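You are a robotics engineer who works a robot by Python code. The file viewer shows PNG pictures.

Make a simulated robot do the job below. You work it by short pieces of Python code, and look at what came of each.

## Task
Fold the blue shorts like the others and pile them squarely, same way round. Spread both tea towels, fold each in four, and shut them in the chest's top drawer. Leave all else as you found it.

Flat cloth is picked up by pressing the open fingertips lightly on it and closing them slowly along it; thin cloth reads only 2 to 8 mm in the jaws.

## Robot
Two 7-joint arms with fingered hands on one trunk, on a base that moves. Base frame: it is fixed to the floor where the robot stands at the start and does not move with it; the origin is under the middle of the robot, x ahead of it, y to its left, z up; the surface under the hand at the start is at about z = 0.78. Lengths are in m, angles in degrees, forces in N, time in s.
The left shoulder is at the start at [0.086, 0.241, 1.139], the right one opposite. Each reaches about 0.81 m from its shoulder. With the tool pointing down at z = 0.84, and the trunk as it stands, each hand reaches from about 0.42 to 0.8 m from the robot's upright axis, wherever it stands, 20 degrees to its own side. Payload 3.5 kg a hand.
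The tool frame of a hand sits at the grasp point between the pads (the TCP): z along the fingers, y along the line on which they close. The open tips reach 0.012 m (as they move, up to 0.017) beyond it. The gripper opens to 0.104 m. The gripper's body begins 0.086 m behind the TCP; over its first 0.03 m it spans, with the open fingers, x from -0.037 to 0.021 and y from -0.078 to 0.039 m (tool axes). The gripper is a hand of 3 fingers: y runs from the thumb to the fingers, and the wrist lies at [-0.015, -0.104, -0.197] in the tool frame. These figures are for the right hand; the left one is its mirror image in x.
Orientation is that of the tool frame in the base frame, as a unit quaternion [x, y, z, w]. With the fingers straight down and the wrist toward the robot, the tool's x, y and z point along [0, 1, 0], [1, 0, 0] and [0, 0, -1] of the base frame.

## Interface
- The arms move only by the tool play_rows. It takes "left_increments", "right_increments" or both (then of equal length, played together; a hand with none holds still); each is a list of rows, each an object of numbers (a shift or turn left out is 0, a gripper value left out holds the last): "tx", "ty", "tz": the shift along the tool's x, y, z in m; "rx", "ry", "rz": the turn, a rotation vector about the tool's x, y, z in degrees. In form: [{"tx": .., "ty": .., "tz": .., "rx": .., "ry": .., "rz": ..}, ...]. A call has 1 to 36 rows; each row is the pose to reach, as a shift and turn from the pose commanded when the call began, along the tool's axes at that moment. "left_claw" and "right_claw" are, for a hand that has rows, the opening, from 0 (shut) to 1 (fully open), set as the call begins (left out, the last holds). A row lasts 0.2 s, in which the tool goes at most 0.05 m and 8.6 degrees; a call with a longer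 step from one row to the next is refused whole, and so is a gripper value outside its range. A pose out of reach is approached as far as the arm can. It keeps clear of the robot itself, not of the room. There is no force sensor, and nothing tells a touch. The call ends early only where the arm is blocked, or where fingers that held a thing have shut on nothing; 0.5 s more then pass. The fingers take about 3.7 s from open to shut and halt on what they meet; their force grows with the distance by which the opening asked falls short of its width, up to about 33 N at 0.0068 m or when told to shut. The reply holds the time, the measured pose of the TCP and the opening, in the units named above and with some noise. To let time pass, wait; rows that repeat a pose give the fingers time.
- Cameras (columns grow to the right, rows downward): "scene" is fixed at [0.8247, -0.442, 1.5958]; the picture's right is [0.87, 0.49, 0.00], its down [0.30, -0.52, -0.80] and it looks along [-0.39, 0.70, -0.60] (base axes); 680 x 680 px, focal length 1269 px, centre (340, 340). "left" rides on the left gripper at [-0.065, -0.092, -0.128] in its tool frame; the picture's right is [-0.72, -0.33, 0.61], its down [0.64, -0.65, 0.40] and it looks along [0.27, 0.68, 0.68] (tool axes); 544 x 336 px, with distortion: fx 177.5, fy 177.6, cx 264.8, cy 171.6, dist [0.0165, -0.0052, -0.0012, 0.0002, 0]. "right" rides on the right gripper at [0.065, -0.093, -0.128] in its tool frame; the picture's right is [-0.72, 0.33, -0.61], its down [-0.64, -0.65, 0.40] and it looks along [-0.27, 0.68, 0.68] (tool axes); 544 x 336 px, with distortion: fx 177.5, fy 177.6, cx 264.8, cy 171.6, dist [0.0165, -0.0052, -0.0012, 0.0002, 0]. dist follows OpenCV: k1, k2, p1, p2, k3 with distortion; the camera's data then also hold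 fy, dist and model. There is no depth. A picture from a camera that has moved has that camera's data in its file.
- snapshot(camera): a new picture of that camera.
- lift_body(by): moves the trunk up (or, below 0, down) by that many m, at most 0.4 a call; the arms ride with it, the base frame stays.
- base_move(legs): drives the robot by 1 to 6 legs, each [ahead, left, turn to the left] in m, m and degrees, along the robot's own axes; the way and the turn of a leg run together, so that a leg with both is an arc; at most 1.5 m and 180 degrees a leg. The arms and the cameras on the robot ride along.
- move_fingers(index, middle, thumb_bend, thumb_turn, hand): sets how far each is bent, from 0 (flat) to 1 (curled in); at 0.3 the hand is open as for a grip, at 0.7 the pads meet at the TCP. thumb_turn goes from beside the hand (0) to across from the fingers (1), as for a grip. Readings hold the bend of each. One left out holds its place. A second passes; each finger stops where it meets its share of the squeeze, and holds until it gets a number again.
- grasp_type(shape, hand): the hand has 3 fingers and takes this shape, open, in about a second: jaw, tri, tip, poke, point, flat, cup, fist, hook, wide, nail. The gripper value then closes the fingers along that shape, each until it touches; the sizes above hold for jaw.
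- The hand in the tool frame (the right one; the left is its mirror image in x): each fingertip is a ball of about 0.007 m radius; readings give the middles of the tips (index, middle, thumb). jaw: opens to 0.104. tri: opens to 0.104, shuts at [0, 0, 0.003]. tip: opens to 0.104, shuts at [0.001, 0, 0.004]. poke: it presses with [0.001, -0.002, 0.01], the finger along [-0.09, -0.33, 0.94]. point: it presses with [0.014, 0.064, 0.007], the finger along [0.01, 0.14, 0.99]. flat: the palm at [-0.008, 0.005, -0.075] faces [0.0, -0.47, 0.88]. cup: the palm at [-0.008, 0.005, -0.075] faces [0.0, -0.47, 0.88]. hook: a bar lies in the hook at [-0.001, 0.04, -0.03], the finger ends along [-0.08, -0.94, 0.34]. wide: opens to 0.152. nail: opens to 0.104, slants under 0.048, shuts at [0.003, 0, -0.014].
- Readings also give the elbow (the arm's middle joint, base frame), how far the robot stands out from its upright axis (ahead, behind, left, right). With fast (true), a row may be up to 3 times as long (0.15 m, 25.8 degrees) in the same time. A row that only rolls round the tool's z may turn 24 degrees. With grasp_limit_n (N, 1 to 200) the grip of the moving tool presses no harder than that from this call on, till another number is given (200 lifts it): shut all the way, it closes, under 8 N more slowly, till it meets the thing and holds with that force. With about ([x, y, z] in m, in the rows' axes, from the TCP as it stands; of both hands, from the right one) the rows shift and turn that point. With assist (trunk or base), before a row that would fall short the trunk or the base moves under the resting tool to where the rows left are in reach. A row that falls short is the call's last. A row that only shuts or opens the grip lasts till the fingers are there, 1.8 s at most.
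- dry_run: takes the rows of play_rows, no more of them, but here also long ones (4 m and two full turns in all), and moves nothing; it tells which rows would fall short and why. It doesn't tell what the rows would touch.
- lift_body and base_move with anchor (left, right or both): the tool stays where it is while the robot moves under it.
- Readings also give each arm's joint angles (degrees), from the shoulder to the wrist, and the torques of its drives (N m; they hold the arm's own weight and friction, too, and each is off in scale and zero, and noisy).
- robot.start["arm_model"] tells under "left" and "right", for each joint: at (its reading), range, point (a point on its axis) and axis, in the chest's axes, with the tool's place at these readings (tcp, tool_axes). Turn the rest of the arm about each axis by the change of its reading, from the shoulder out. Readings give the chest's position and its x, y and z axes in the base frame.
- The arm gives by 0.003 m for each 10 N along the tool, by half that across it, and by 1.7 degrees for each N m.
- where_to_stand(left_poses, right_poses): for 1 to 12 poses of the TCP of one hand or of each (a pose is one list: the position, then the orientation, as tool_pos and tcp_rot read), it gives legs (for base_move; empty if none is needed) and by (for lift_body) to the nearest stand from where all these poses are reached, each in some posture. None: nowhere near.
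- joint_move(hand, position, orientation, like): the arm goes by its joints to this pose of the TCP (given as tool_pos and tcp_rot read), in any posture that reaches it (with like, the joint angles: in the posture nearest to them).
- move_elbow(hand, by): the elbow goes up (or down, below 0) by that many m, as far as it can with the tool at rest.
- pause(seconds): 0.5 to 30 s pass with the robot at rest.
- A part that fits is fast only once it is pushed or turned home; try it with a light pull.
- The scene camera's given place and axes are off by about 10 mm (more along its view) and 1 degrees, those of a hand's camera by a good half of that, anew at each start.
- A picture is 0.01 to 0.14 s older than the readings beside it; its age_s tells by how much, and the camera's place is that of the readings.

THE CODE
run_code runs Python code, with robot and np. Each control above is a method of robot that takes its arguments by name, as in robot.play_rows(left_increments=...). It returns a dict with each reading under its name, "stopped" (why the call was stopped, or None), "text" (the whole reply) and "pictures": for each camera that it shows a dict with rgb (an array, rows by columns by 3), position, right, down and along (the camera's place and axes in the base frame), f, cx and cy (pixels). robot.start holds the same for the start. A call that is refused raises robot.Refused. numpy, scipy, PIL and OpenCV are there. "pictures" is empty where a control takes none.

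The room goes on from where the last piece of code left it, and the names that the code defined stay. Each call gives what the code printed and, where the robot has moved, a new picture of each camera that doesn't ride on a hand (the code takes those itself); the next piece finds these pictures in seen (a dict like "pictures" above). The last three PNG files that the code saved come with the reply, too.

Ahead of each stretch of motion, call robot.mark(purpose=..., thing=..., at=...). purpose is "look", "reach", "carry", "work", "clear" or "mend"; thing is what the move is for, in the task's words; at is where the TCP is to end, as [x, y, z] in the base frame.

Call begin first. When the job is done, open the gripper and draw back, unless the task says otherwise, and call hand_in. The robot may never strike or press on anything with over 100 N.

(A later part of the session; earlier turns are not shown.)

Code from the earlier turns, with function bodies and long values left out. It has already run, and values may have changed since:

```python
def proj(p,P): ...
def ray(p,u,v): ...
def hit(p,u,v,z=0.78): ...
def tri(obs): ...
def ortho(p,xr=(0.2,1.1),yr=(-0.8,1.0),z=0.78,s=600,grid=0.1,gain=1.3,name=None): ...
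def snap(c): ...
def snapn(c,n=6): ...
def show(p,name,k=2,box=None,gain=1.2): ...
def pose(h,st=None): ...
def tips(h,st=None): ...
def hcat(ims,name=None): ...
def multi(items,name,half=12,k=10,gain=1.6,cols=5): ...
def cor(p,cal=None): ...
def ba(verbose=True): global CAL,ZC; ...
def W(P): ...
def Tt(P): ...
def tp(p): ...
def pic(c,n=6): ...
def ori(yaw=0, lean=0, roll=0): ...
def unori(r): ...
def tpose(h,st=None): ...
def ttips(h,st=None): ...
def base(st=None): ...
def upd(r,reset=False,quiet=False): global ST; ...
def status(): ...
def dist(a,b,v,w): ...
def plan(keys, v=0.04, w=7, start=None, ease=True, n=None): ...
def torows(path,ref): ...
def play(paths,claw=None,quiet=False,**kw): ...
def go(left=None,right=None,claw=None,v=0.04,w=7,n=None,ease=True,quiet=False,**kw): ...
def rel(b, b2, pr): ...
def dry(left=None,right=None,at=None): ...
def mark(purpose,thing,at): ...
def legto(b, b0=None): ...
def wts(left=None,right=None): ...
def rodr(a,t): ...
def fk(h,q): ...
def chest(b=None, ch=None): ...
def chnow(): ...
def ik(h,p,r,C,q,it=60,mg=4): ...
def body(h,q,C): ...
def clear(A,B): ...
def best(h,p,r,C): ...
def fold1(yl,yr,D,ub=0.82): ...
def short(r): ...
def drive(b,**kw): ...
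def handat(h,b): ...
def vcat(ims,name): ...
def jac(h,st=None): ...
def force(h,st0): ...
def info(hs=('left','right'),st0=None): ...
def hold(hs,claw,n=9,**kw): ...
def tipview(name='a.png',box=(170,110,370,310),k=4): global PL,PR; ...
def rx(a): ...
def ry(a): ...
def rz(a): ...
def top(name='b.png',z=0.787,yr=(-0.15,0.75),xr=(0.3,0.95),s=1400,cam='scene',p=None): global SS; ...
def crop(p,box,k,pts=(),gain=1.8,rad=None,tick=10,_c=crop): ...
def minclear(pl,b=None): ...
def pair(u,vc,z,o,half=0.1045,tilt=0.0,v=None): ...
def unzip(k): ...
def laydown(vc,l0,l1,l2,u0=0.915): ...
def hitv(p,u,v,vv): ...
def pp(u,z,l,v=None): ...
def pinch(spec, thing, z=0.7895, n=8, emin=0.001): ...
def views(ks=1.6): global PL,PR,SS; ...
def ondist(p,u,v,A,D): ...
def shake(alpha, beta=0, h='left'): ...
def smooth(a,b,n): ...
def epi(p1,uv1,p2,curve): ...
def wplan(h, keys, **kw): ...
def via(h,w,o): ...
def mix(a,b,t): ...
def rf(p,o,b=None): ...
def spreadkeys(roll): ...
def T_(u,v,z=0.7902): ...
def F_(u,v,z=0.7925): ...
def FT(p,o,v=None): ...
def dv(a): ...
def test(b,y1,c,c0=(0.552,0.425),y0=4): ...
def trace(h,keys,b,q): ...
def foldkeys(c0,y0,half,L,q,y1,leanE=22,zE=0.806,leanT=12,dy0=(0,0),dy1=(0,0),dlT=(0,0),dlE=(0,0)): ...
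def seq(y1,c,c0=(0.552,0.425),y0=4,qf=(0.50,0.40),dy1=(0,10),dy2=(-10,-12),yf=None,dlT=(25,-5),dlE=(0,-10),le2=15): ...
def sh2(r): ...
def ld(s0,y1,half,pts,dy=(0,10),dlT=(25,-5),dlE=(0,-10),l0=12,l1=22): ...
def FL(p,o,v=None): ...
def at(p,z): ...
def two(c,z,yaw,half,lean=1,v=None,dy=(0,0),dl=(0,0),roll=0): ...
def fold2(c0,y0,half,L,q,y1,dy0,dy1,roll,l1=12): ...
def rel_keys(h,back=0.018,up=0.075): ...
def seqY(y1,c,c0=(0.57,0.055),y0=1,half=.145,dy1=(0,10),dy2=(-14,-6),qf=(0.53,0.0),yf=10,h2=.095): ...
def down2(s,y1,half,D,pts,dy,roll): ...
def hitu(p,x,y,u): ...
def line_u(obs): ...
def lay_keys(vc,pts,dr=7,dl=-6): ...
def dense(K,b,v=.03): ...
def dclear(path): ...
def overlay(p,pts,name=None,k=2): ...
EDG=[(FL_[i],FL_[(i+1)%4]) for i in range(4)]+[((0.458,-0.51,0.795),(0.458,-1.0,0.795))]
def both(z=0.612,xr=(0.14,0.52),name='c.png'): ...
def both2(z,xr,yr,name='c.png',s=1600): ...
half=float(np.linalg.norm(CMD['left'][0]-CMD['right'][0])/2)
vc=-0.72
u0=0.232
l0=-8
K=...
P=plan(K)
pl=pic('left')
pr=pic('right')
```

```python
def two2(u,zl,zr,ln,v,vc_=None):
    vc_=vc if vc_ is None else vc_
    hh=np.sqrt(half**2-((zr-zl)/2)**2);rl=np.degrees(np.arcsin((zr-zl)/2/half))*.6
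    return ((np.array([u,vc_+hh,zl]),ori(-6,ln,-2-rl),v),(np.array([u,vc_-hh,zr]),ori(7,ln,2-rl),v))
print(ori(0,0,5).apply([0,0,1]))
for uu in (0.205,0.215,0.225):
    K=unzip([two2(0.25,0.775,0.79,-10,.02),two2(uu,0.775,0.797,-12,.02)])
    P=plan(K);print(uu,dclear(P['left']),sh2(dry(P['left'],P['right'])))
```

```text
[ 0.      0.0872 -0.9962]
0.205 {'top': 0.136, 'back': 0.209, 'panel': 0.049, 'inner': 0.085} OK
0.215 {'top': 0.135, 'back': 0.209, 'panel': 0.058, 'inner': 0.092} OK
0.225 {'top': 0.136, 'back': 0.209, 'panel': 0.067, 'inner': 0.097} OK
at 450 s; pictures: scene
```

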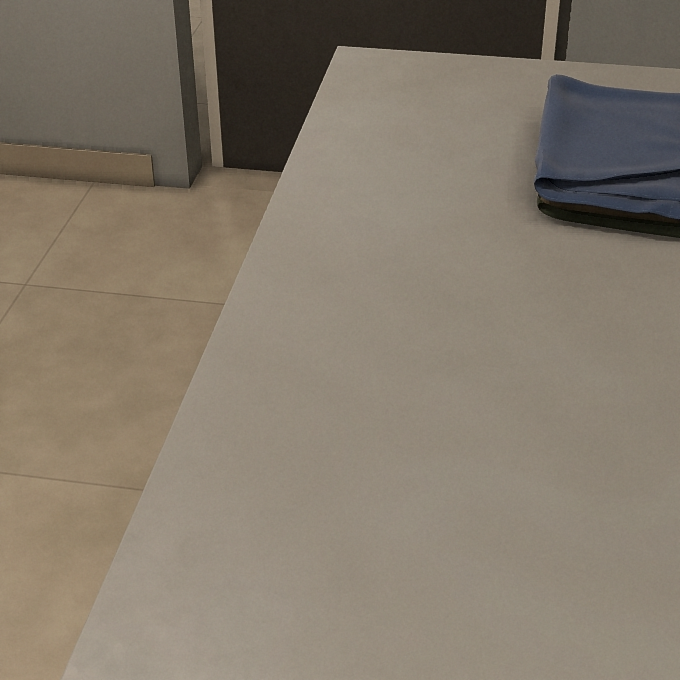

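```python
K=unzip([two2(0.255,0.772,0.785,-10,.02),two2(0.214,0.775,0.797,-12,.02)])
P=plan(K);mark('mend','red tea towel',K['left'][-1][0])
play(P)
pl=pic('left');pr=pic('right')
overlay(pl,EDG,'a.png');overlay(pr,EDG,'b.png');both()
```

```text
left [ 0.2143 -0.6391  0.7755] [ -5.9 -11.9  -6.4] err mm [0.3 0.4 0.5] w 0.0 tipz [0.7701 0.7702 0.7738] elb [ 0.   -0.36  0.96]
right [ 0.2141 -0.8008  0.7965] [  7.  -11.9  -2.6] err mm [ 0.1 -0.3 -0.5] w 0.0 tipz [0.7897 0.7936 0.795 ] elb [ 0.23 -1.06  1.12]
t 452.0 base [-0.1692 -0.8315  1.2   ] chest [-0.1011 -0.8296  1.1418]
at 453 s; pictures: scene, a.png, b.png, c.png
```

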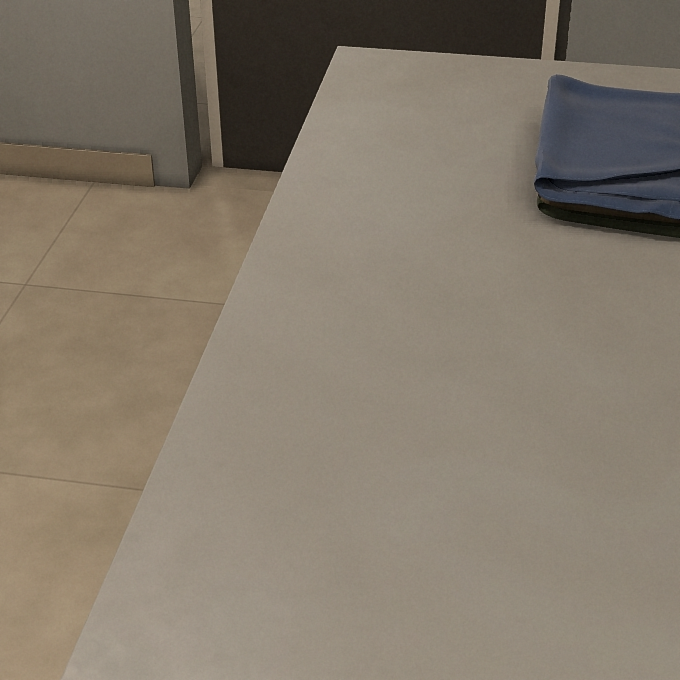

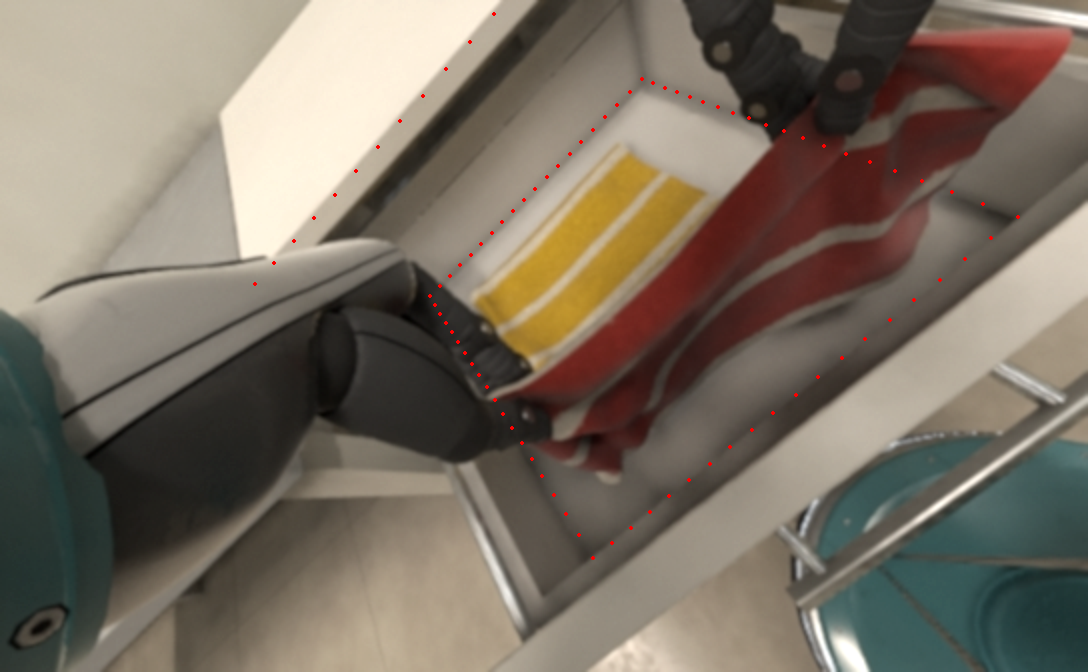

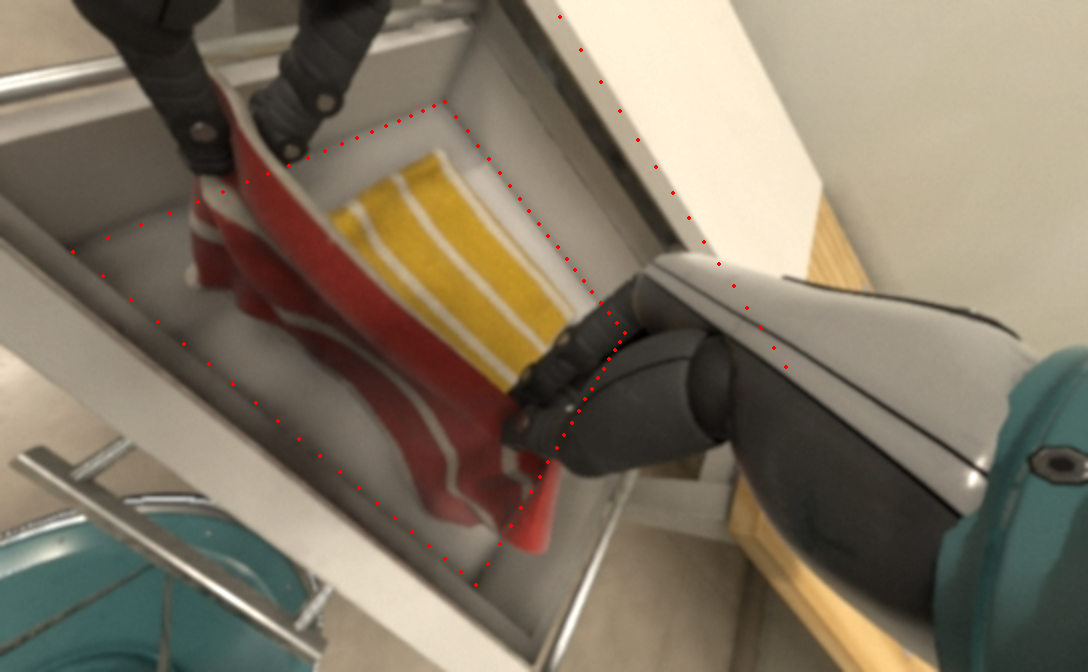

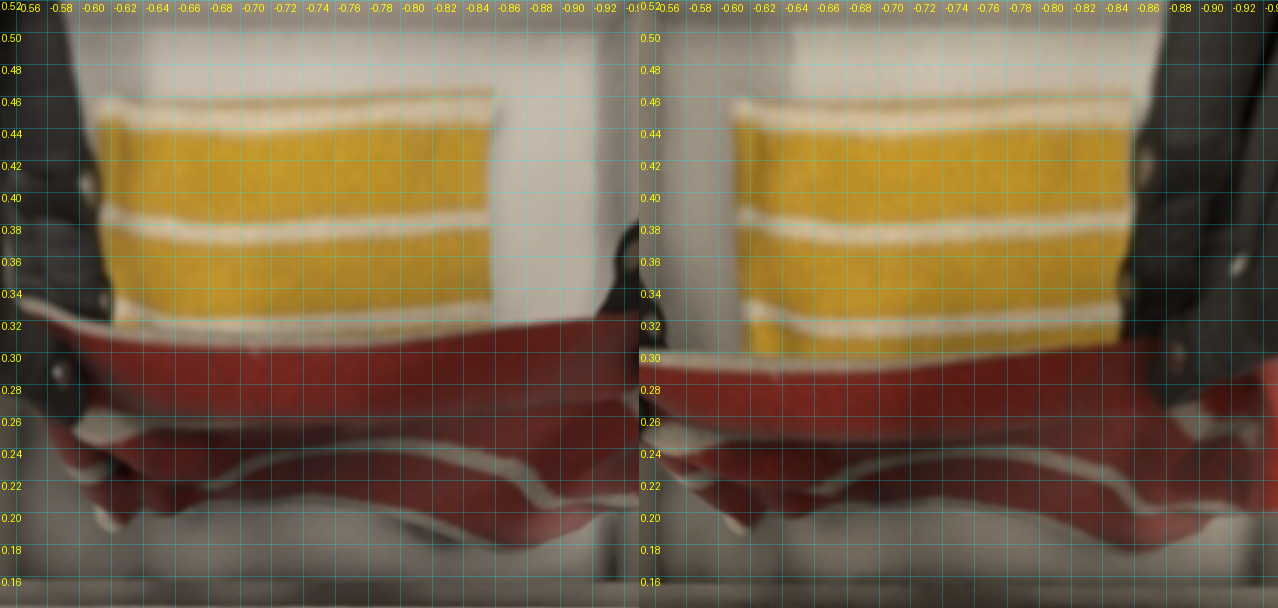

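```python
pl=pic('left');pr=pic('right')
crop(pl,(280,10,544,260),4,gain=2.2).save('a.png');crop(pr,(80,70,300,300),4,gain=2.2).save('b.png');both()
```

```text
at 453 s; pictures: a.png, b.png, c.png
```

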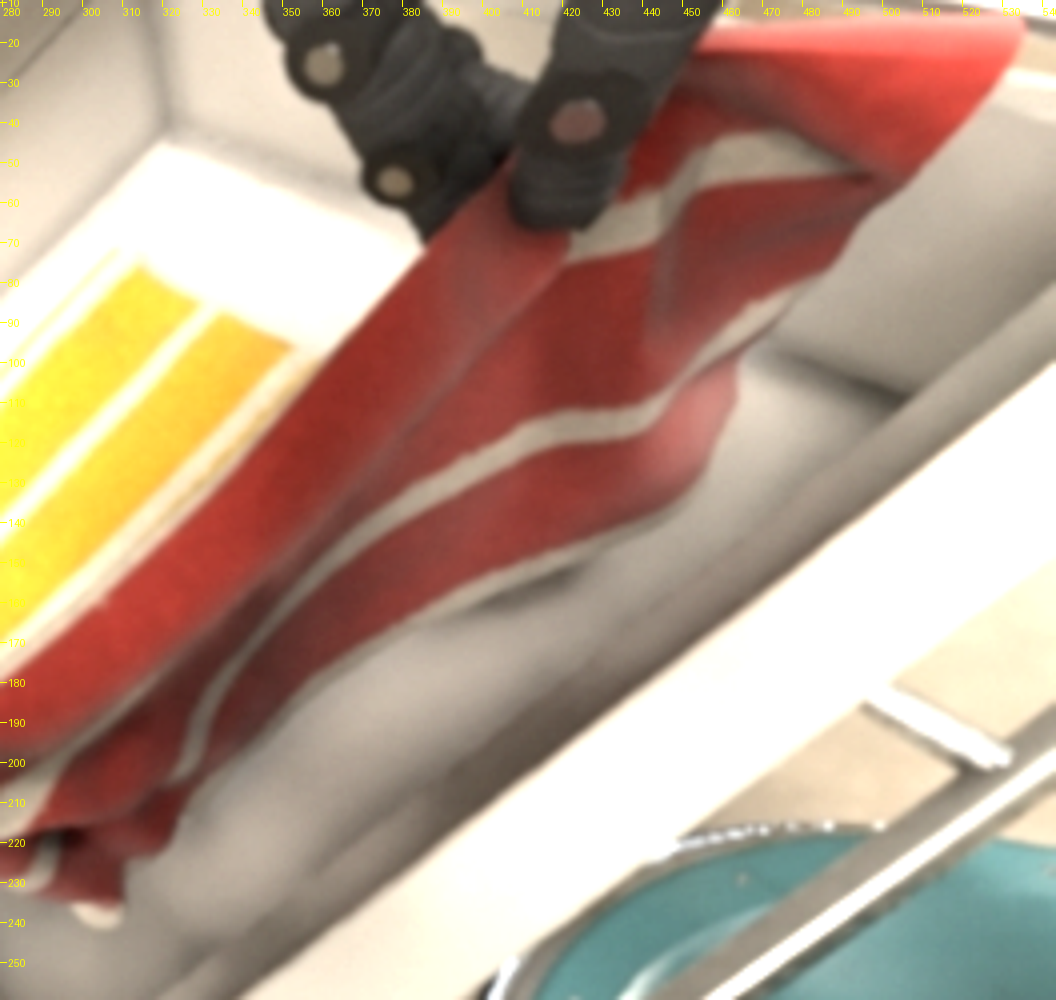

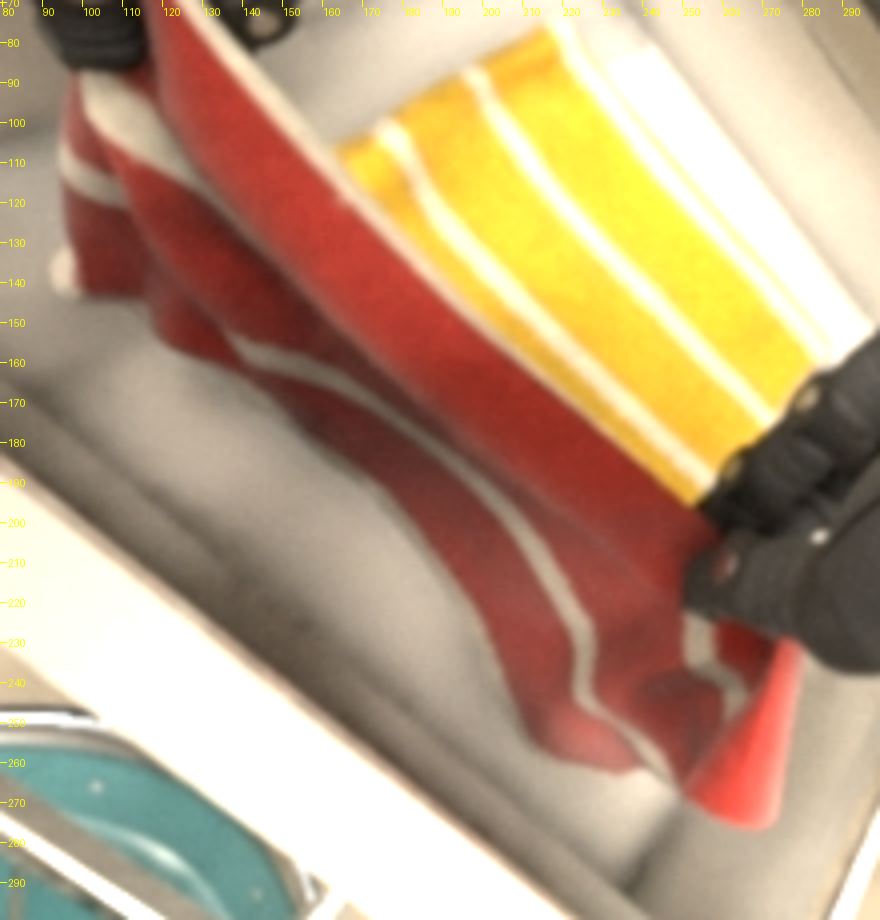

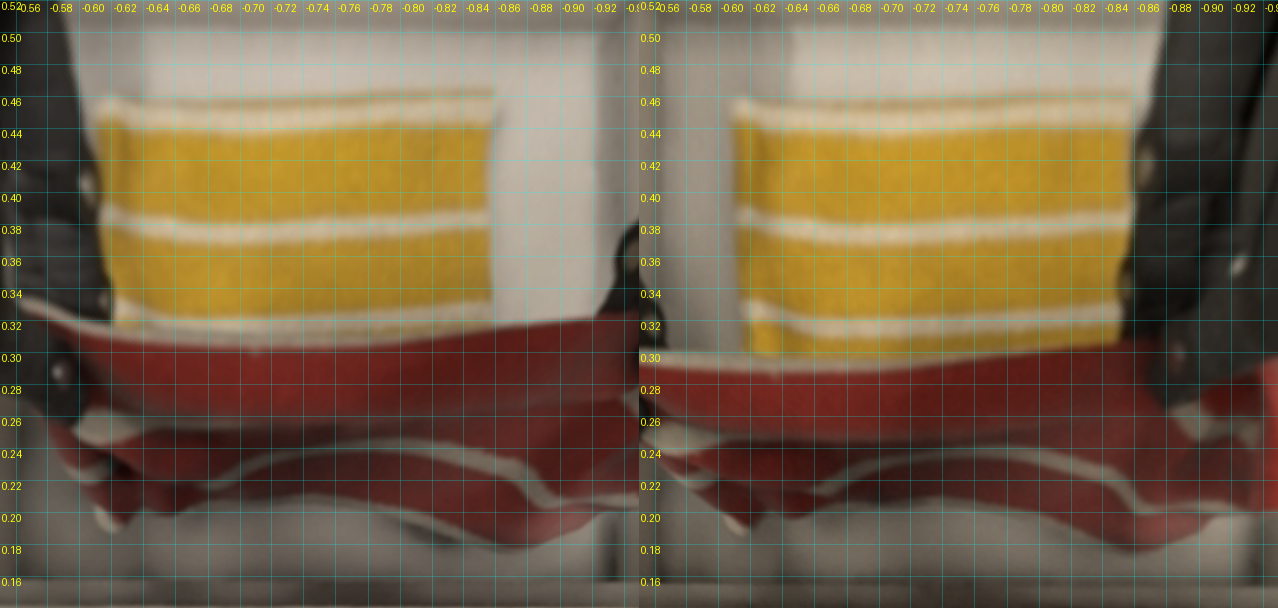

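```python
A=tp(pl);B=tp(pr)
print(tri([(A,445,109),(B,223.5,244)]),tri([(A,453,130),(B,212,253)]),tri([(A,305,239),(B,94,138)]),tri([(A,472,86),(B,246,265)]))
K=unzip([two2(0.222,0.812,0.832,-12,.018)])
P=plan(K);print(sh2(dry(P['left'],P['right'])));mark('mend','red tea towel',K['left'][-1][0])
play(P)
pl=pic('left');pr=pic('right')
crop(pl,(280,10,544,260),4,gain=2.).save('a.png');crop(pr,(80,70,300,300),4,gain=2.).save('b.png')
```

```text
(array([ 0.1784, -0.8115,  0.7406]), [array([1.3, 0.5]), array([ 0.6, -0.9])]) (array([ 0.1669, -0.8193,  0.7078]), [array([-0.1, -0.1]), array([-0.1,  0.1])]) (array([ 0.1846, -0.6261,  0.6553]), [array([0.5, 0.5]), array([ 0.7, -0.6])]) (array([ 0.1852, -0.8695,  0.704 ]), [array([2.6, 0.7]), array([ 0.8, -1.6])])
OK
left [ 0.222  -0.6384  0.8127] [ -5.9 -11.9  -6.4] err mm [-0.   0.9  0.7] w 0.0 tipz [0.8073 0.8074 0.811 ] elb [ 0.02 -0.36  0.97]
right [ 0.2222 -0.8007  0.8321] [  7.1 -11.9  -2. ] err mm [ 0.2 -0.   0.1] w 0.0 tipz [0.8254 0.8291 0.8306] elb [ 0.23 -1.07  1.15]
t 454.0 base [-0.1692 -0.8315  1.2   ] chest [-0.1013 -0.8294  1.142 ]
at 455 s; pictures: scene, a.png, b.png
```

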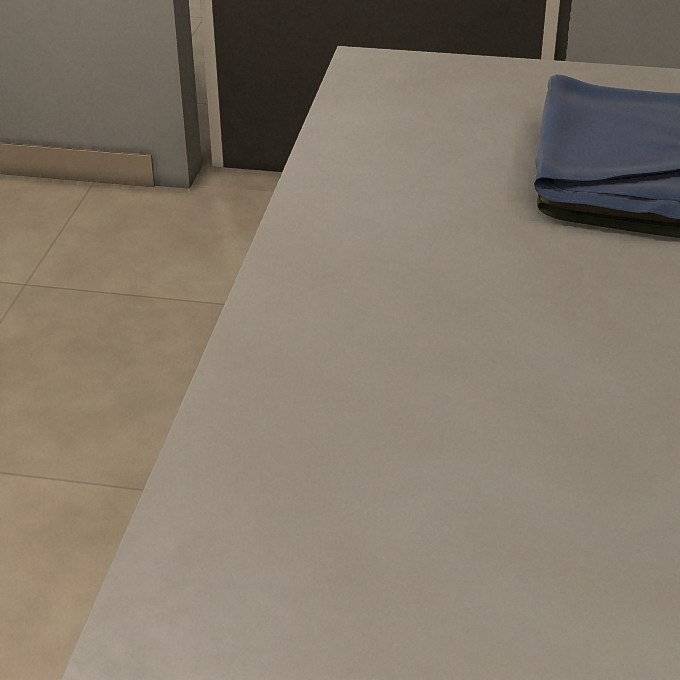

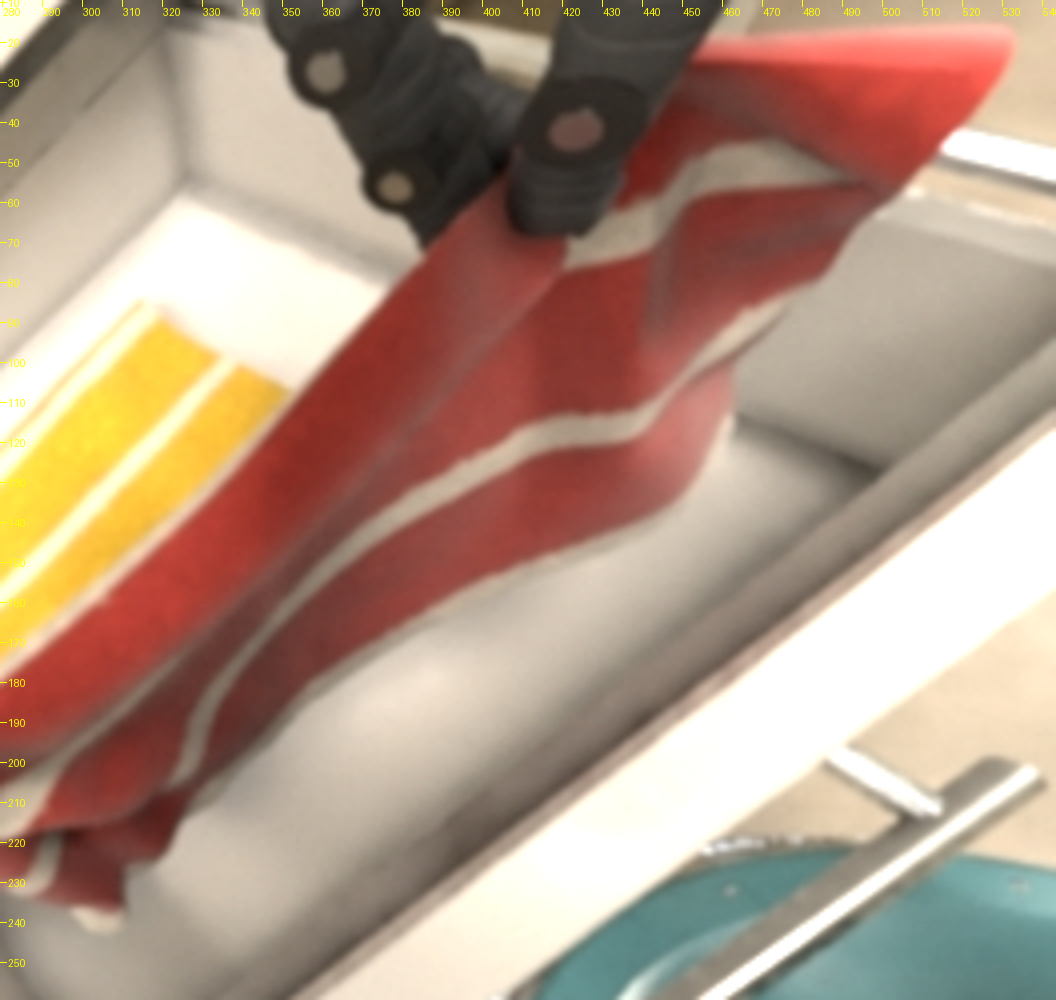

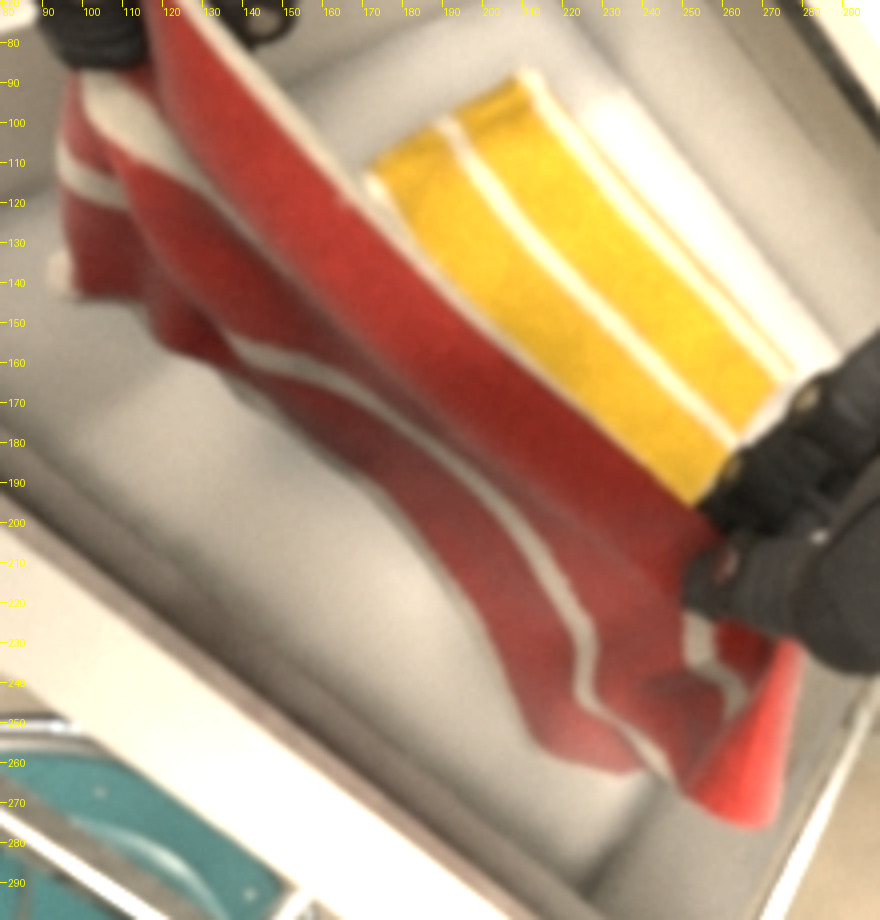

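```python
K=unzip([two2(0.218,0.768,0.788,-10,.02),two2(0.234,0.748,0.768,-8,.014),two2(0.265,0.737,0.755,-5,.018),two2(0.302,0.720,0.735,-2,.018)])
P=plan(K);print(dclear(P['left']),sh2(dry(P['left'],P['right'])))
mark('carry','red tea towel',[0.385,vc+half,0.652])
play(P)
pl=pic('left');pr=pic('right')
overlay(pl,EDG,'a.png');overlay(pr,EDG,'b.png');both()
```

```text
{'top': 0.104, 'back': 0.166, 'panel': 0.058, 'inner': 0.078} OK
left [ 0.3023 -0.6383  0.7203] [-6.1 -1.8 -5.4] err mm [0.3 0.7 0.3] w 0.0 tipz [0.7154 0.716  0.7168] elb [ 0.02 -0.39  0.94]
right [ 0.3028 -0.8013  0.7352] [ 7.2 -1.9 -1.2] err mm [ 0.8 -0.3  0.2] w 0.0 tipz [0.7295 0.7328 0.7325] elb [ 0.22 -1.06  1.08]
t 457.0 base [-0.1692 -0.8315  1.2   ] chest [-0.1014 -0.8295  1.1424]
at 457 s; pictures: scene, a.png, b.png, c.png
```

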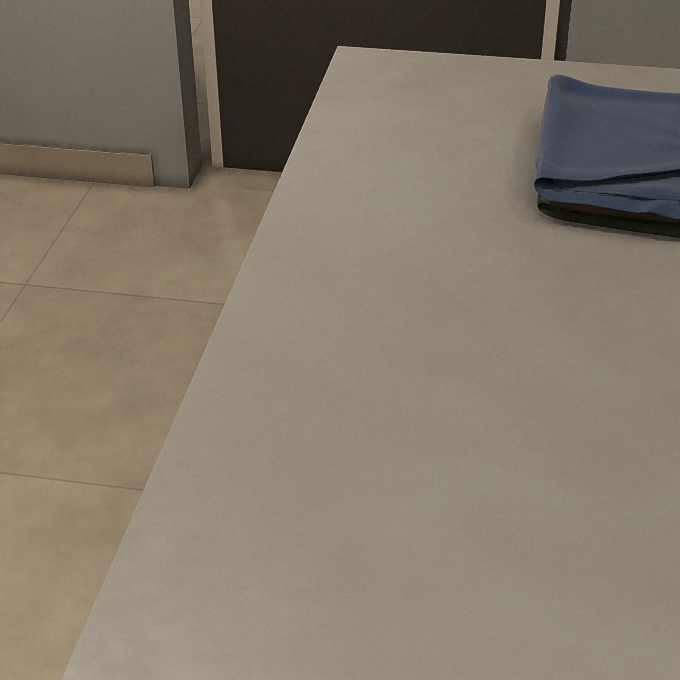

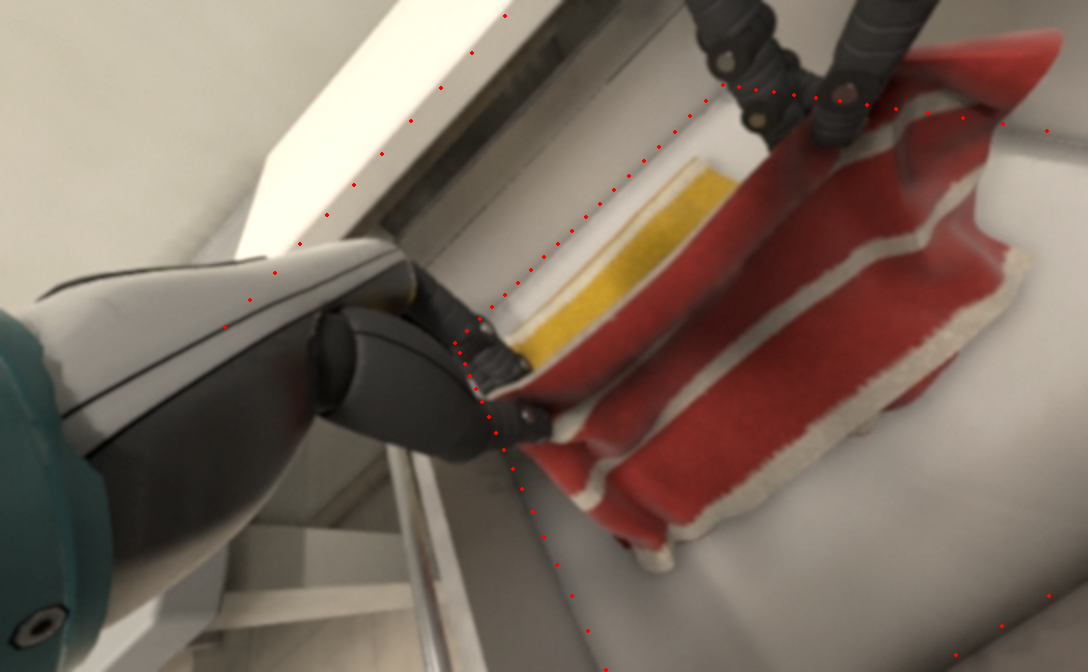

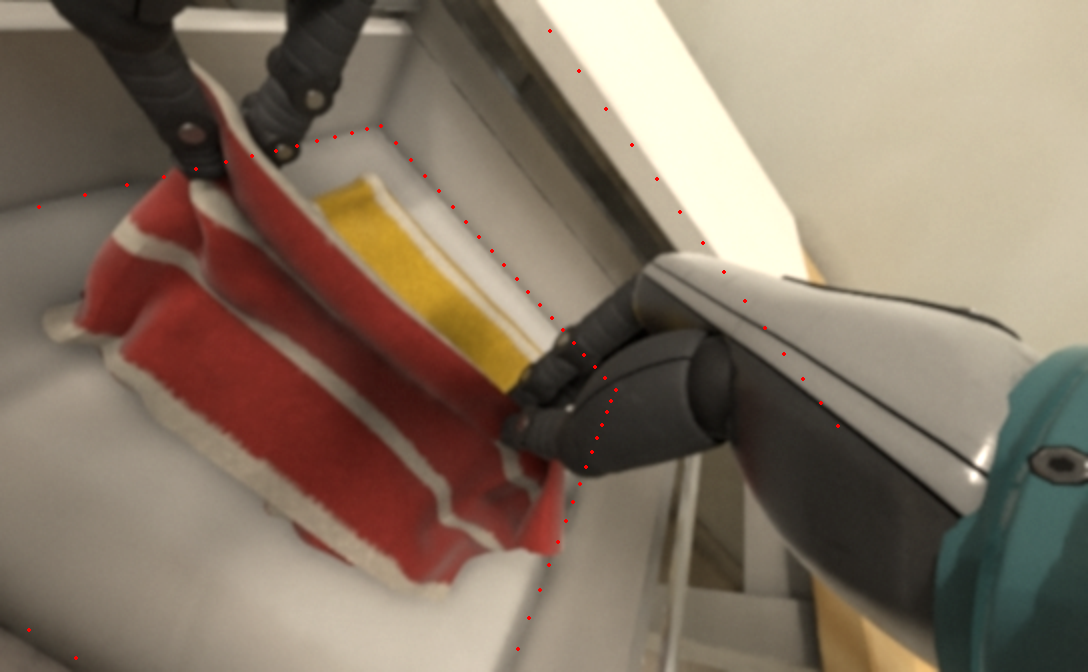

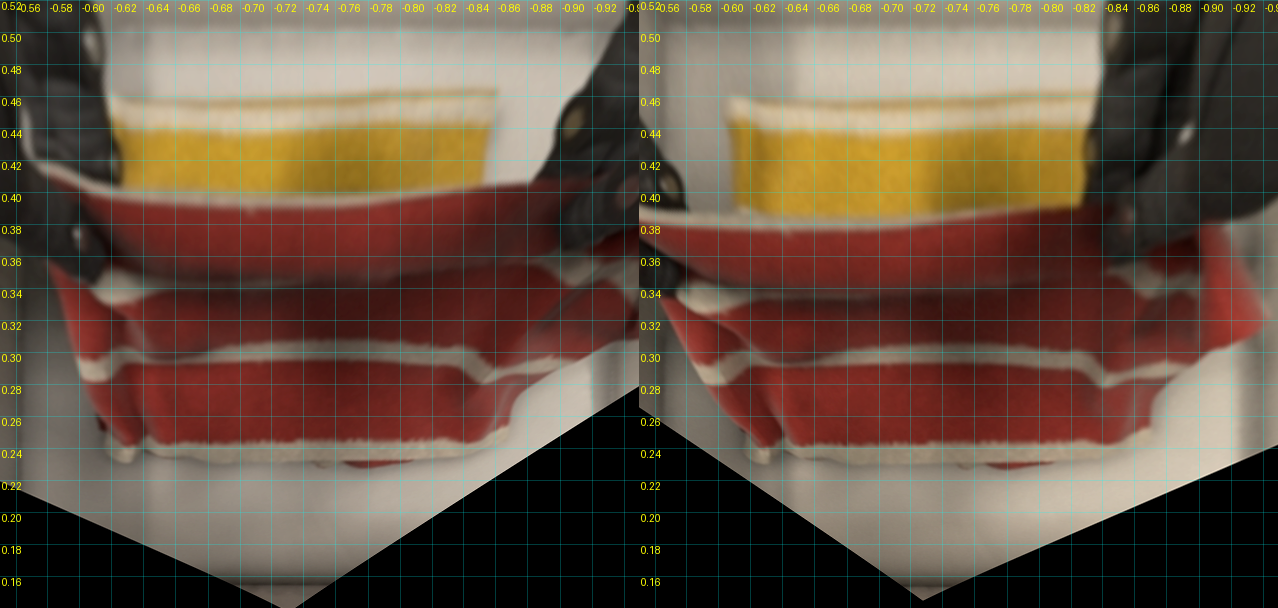

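```python
K=unzip([two2(0.335,0.697,0.706,-3,.018),two2(0.361,0.670,0.672,-4,.018),two2(0.377,0.650,0.647,-4,.012)])
P=plan(K);print(dclear(P['left']),sh2(dry(P['left'],P['right'])))
play(P)
pl=pic('left');pr=pic('right')
overlay(pl,EDG,'a.png');overlay(pr,EDG,'b.png');both(z=.622)
```

```text
{'top': 0.041, 'back': 0.08, 'panel': 0.094, 'inner': 0.127} OK
left [ 0.3767 -0.6374  0.6502] [-5.8 -4.1 -1.7] err mm [-0.3  1.3  0.2] w 0.0 tipz [0.6447 0.6462 0.6471] elb [ 0.07 -0.45  0.92]
right [ 0.3769 -0.8012  0.6468] [ 7.2 -4.2  2.4] err mm [-0.1  0.1 -0.2] w 0.0 tipz [0.6413 0.6433 0.6444] elb [ 0.2  -1.04  1.02]
t 459.4 base [-0.1692 -0.8315  1.2   ] chest [-0.1014 -0.8295  1.1424]
at 460 s; pictures: scene, a.png, b.png, c.png
```

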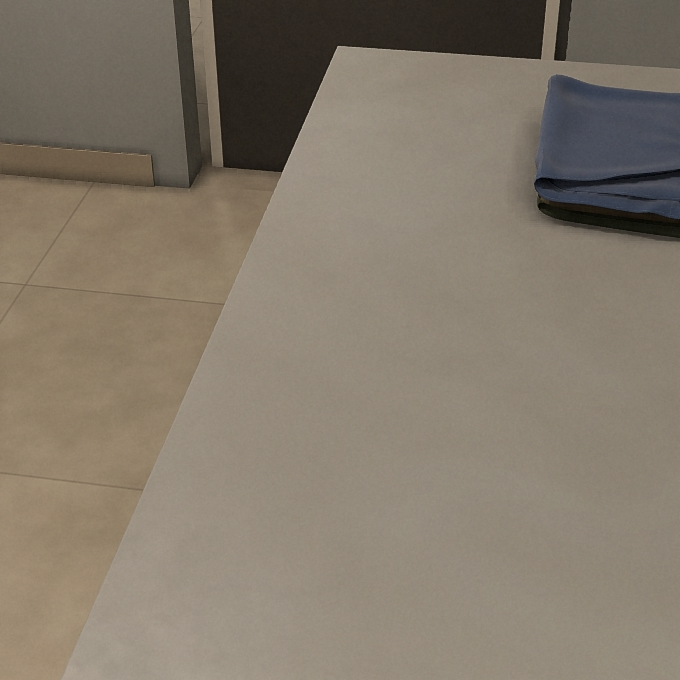

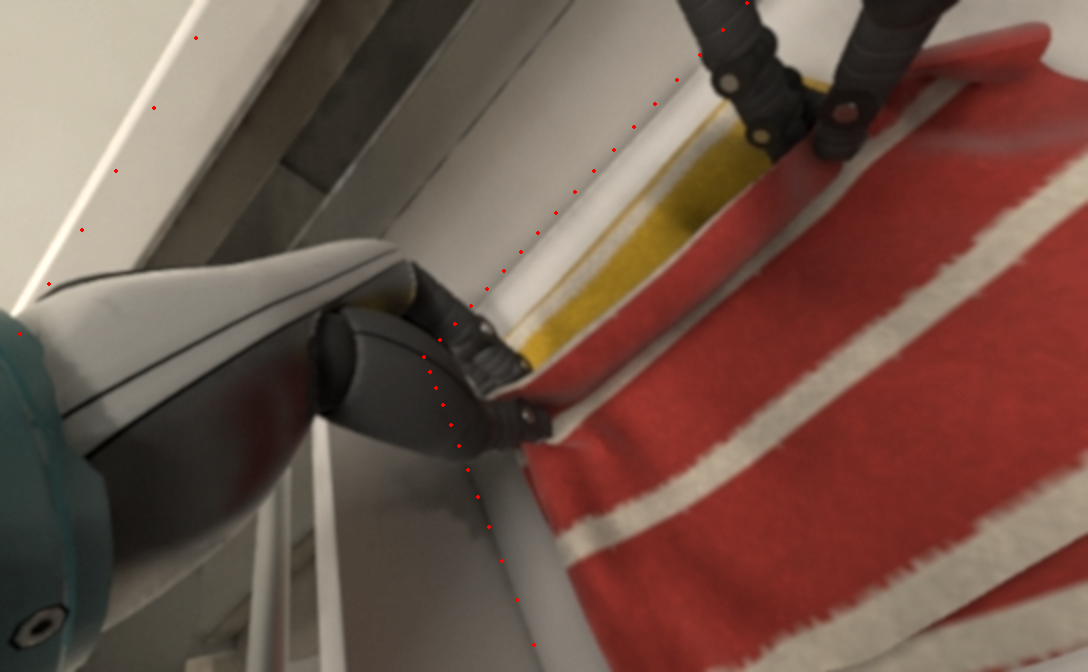

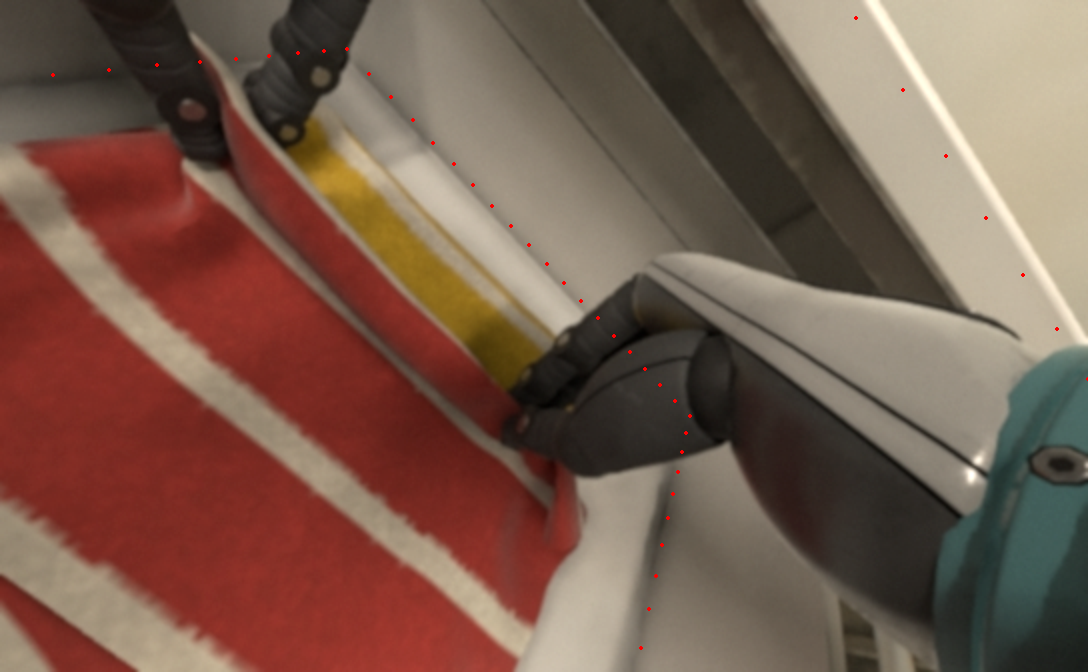

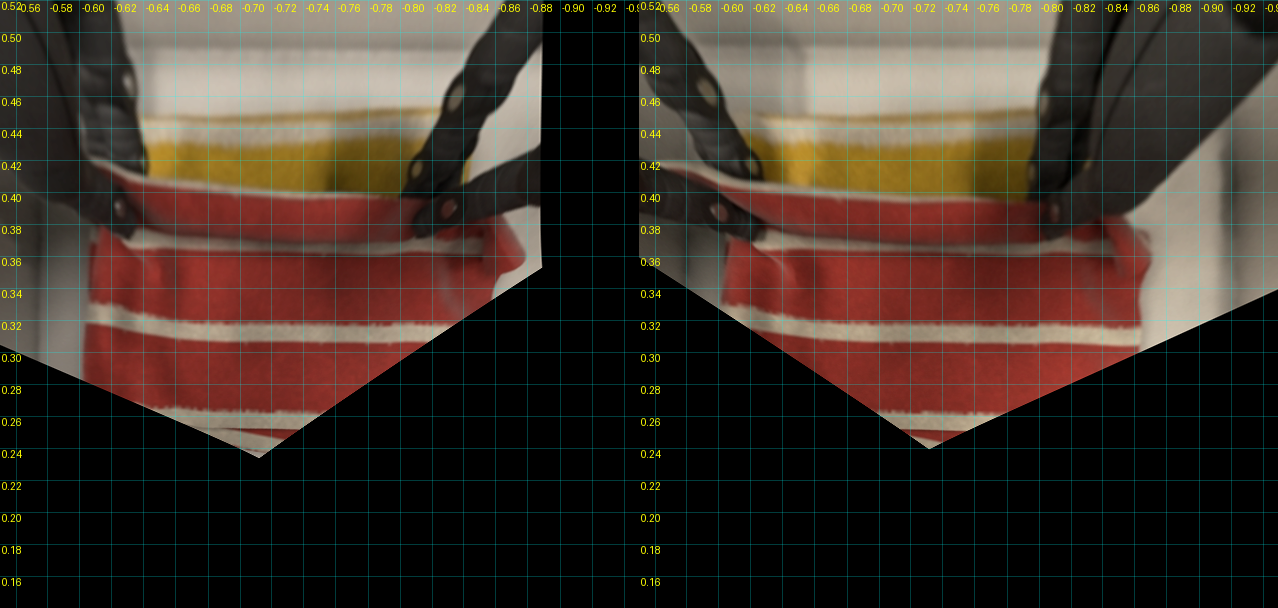

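```python
K=unzip([two2(0.383,0.649,0.645,-12,.004)])
P=plan(K,w=3);print(dclear(P['left']),sh2(dry(P['left'],P['right'])))
K2=unzip([two2(0.389,0.651,0.648,-8,.001),two2(0.392,0.676,0.674,2,.01)])
P2=plan(K2,w=2.5,start={h:P[h][-1] for h in P});print(len(P2['left']),dclear(P2['left']),sh2(dry(P['left']+P2['left'],P['right']+P2['right'])))
play(P,quiet=True)
mark('clear','red tea towel',K2['left'][-1][0])
play(P2,claw={'left':.48,'right':.48})
pl=pic('left');pr=pic('right')
overlay(pl,EDG,'a.png');overlay(pr,EDG,'b.png');both(z=.622)
```

```text
{'top': 0.026, 'back': 0.064, 'panel': 0.133, 'inner': 0.142} OK
13 {'top': 0.02, 'back': 0.063, 'panel': 0.132, 'inner': 0.148} OK
left [ 0.3922 -0.6376  0.6762] [-6.1  1.8 -1.5] err mm [0.2 1.1 0.2] w 0.0495 tipz [0.6737 0.6731 0.6725] elb [ 0.06 -0.44  0.92]
right [ 0.3923 -0.8012  0.6737] [7.1 1.8 2.5] err mm [ 0.3  0.1 -0.3] w 0.0495 tipz [0.6707 0.6702 0.6695] elb [ 0.2  -1.06  1.02]
t 465.2 base [-0.1692 -0.8315  1.2   ] chest [-0.1013 -0.8295  1.1421]
at 465 s; pictures: scene, a.png, b.png, c.png
```

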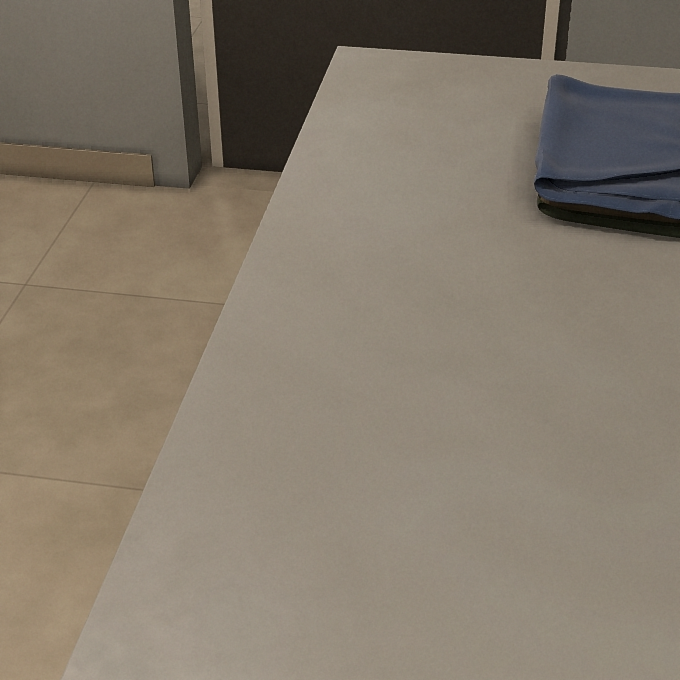

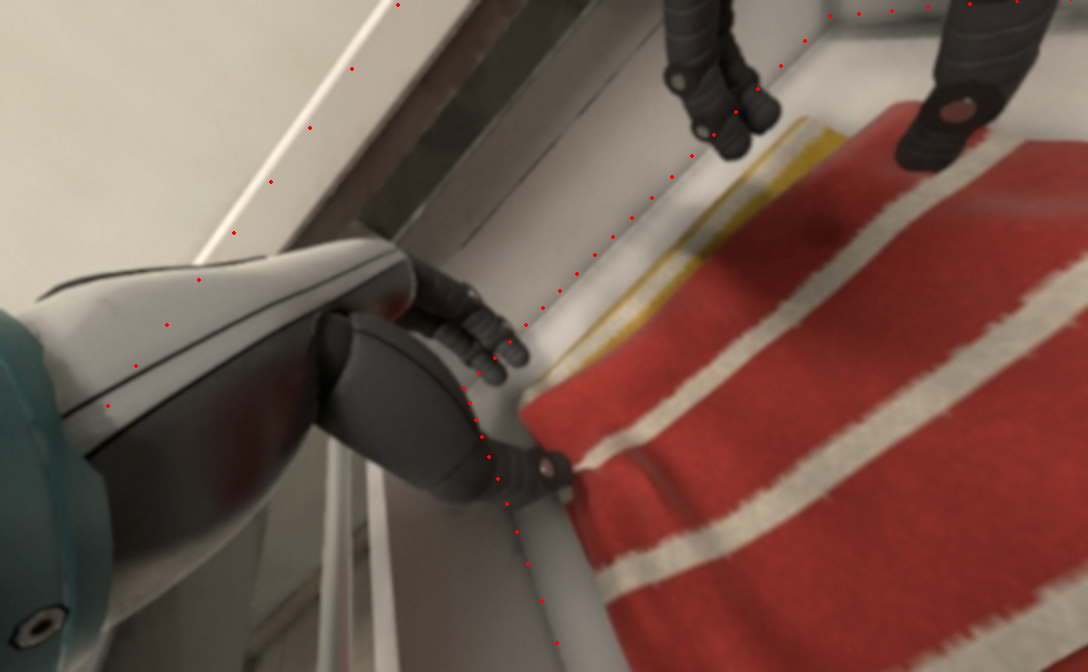

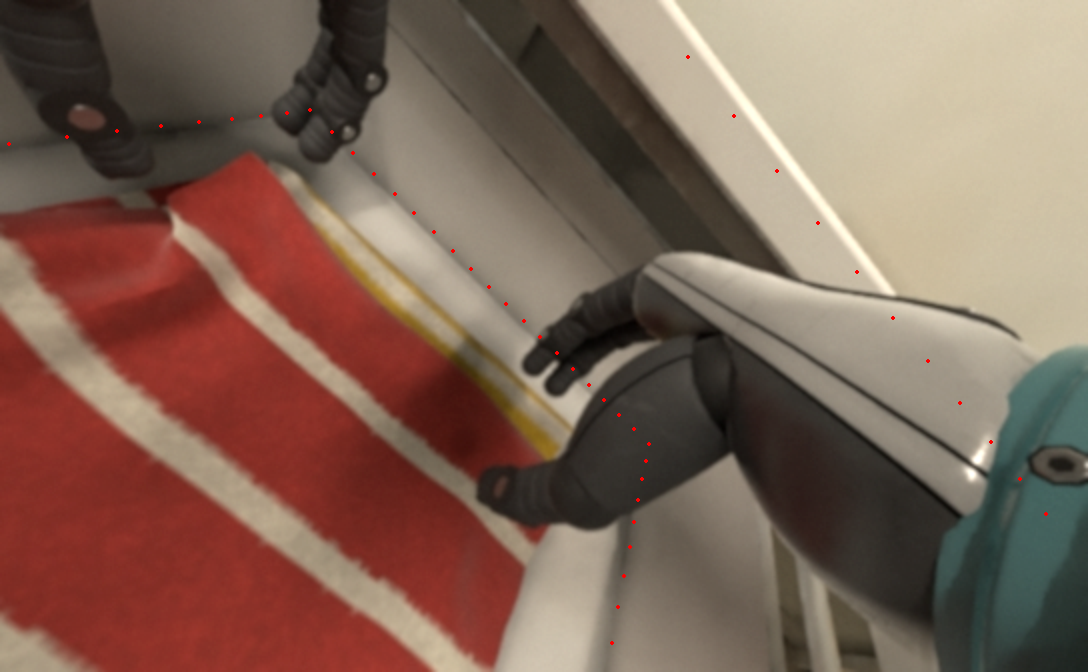

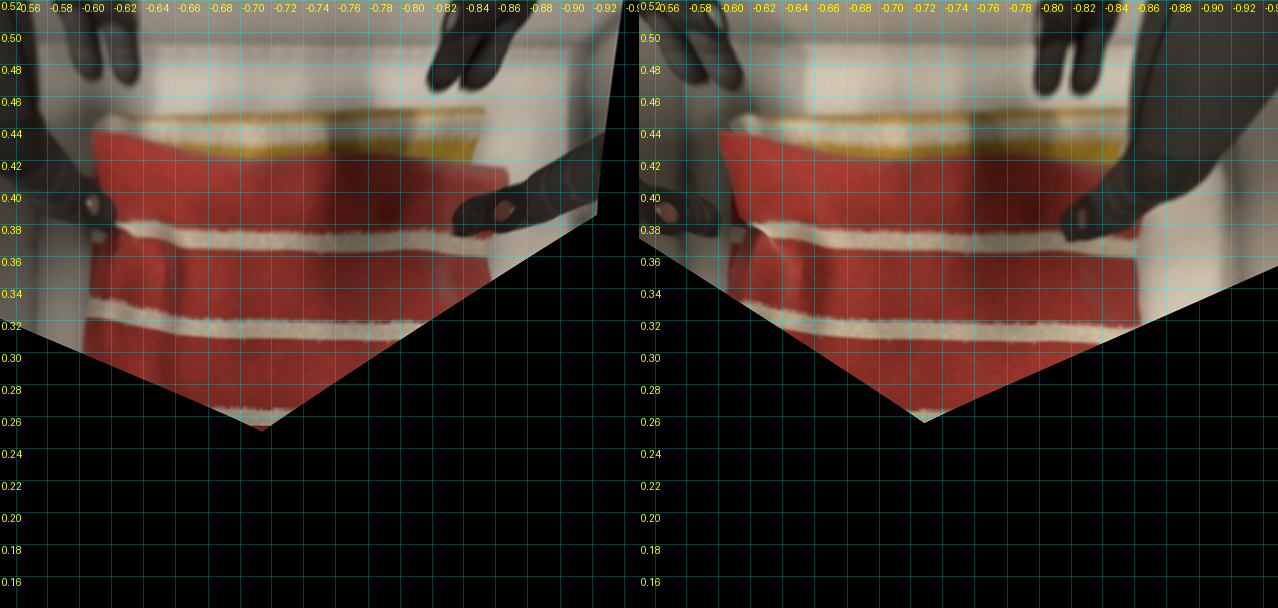

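```python
K=unzip([two2(0.355,0.72,0.72,0,.03),two2(0.30,0.81,0.81,-2,.04)])
P=plan(K);print(dclear(P['left']),sh2(dry(P['left'],P['right'])))
mark('clear','red tea towel',K['left'][-1][0])
play(P)
pl=pic('left');pr=pic('right')
overlay(pl,[],'a.png');overlay(pr,[],'b.png');both(z=.618)
```

```text
{'top': 0.027, 'back': 0.079, 'panel': 0.127, 'inner': 0.149} OK
left [ 0.2998 -0.6379  0.8099] [-5.9 -1.8 -1.9] err mm [-0.2  0.8 -0.1] w 0.0495 tipz [0.8054 0.8047 0.8082] elb [ 0.04 -0.38  0.96]
right [ 0.2997 -0.8014  0.8098] [ 7.1 -1.9  2.1] err mm [-0.3 -0.1 -0.2] w 0.0495 tipz [0.8048 0.8044 0.8077] elb [ 0.22 -1.1   1.1 ]
t 467.1 base [-0.1692 -0.8315  1.2   ] chest [-0.1012 -0.8294  1.1419]
at 467 s; pictures: scene, a.png, b.png, c.png
```

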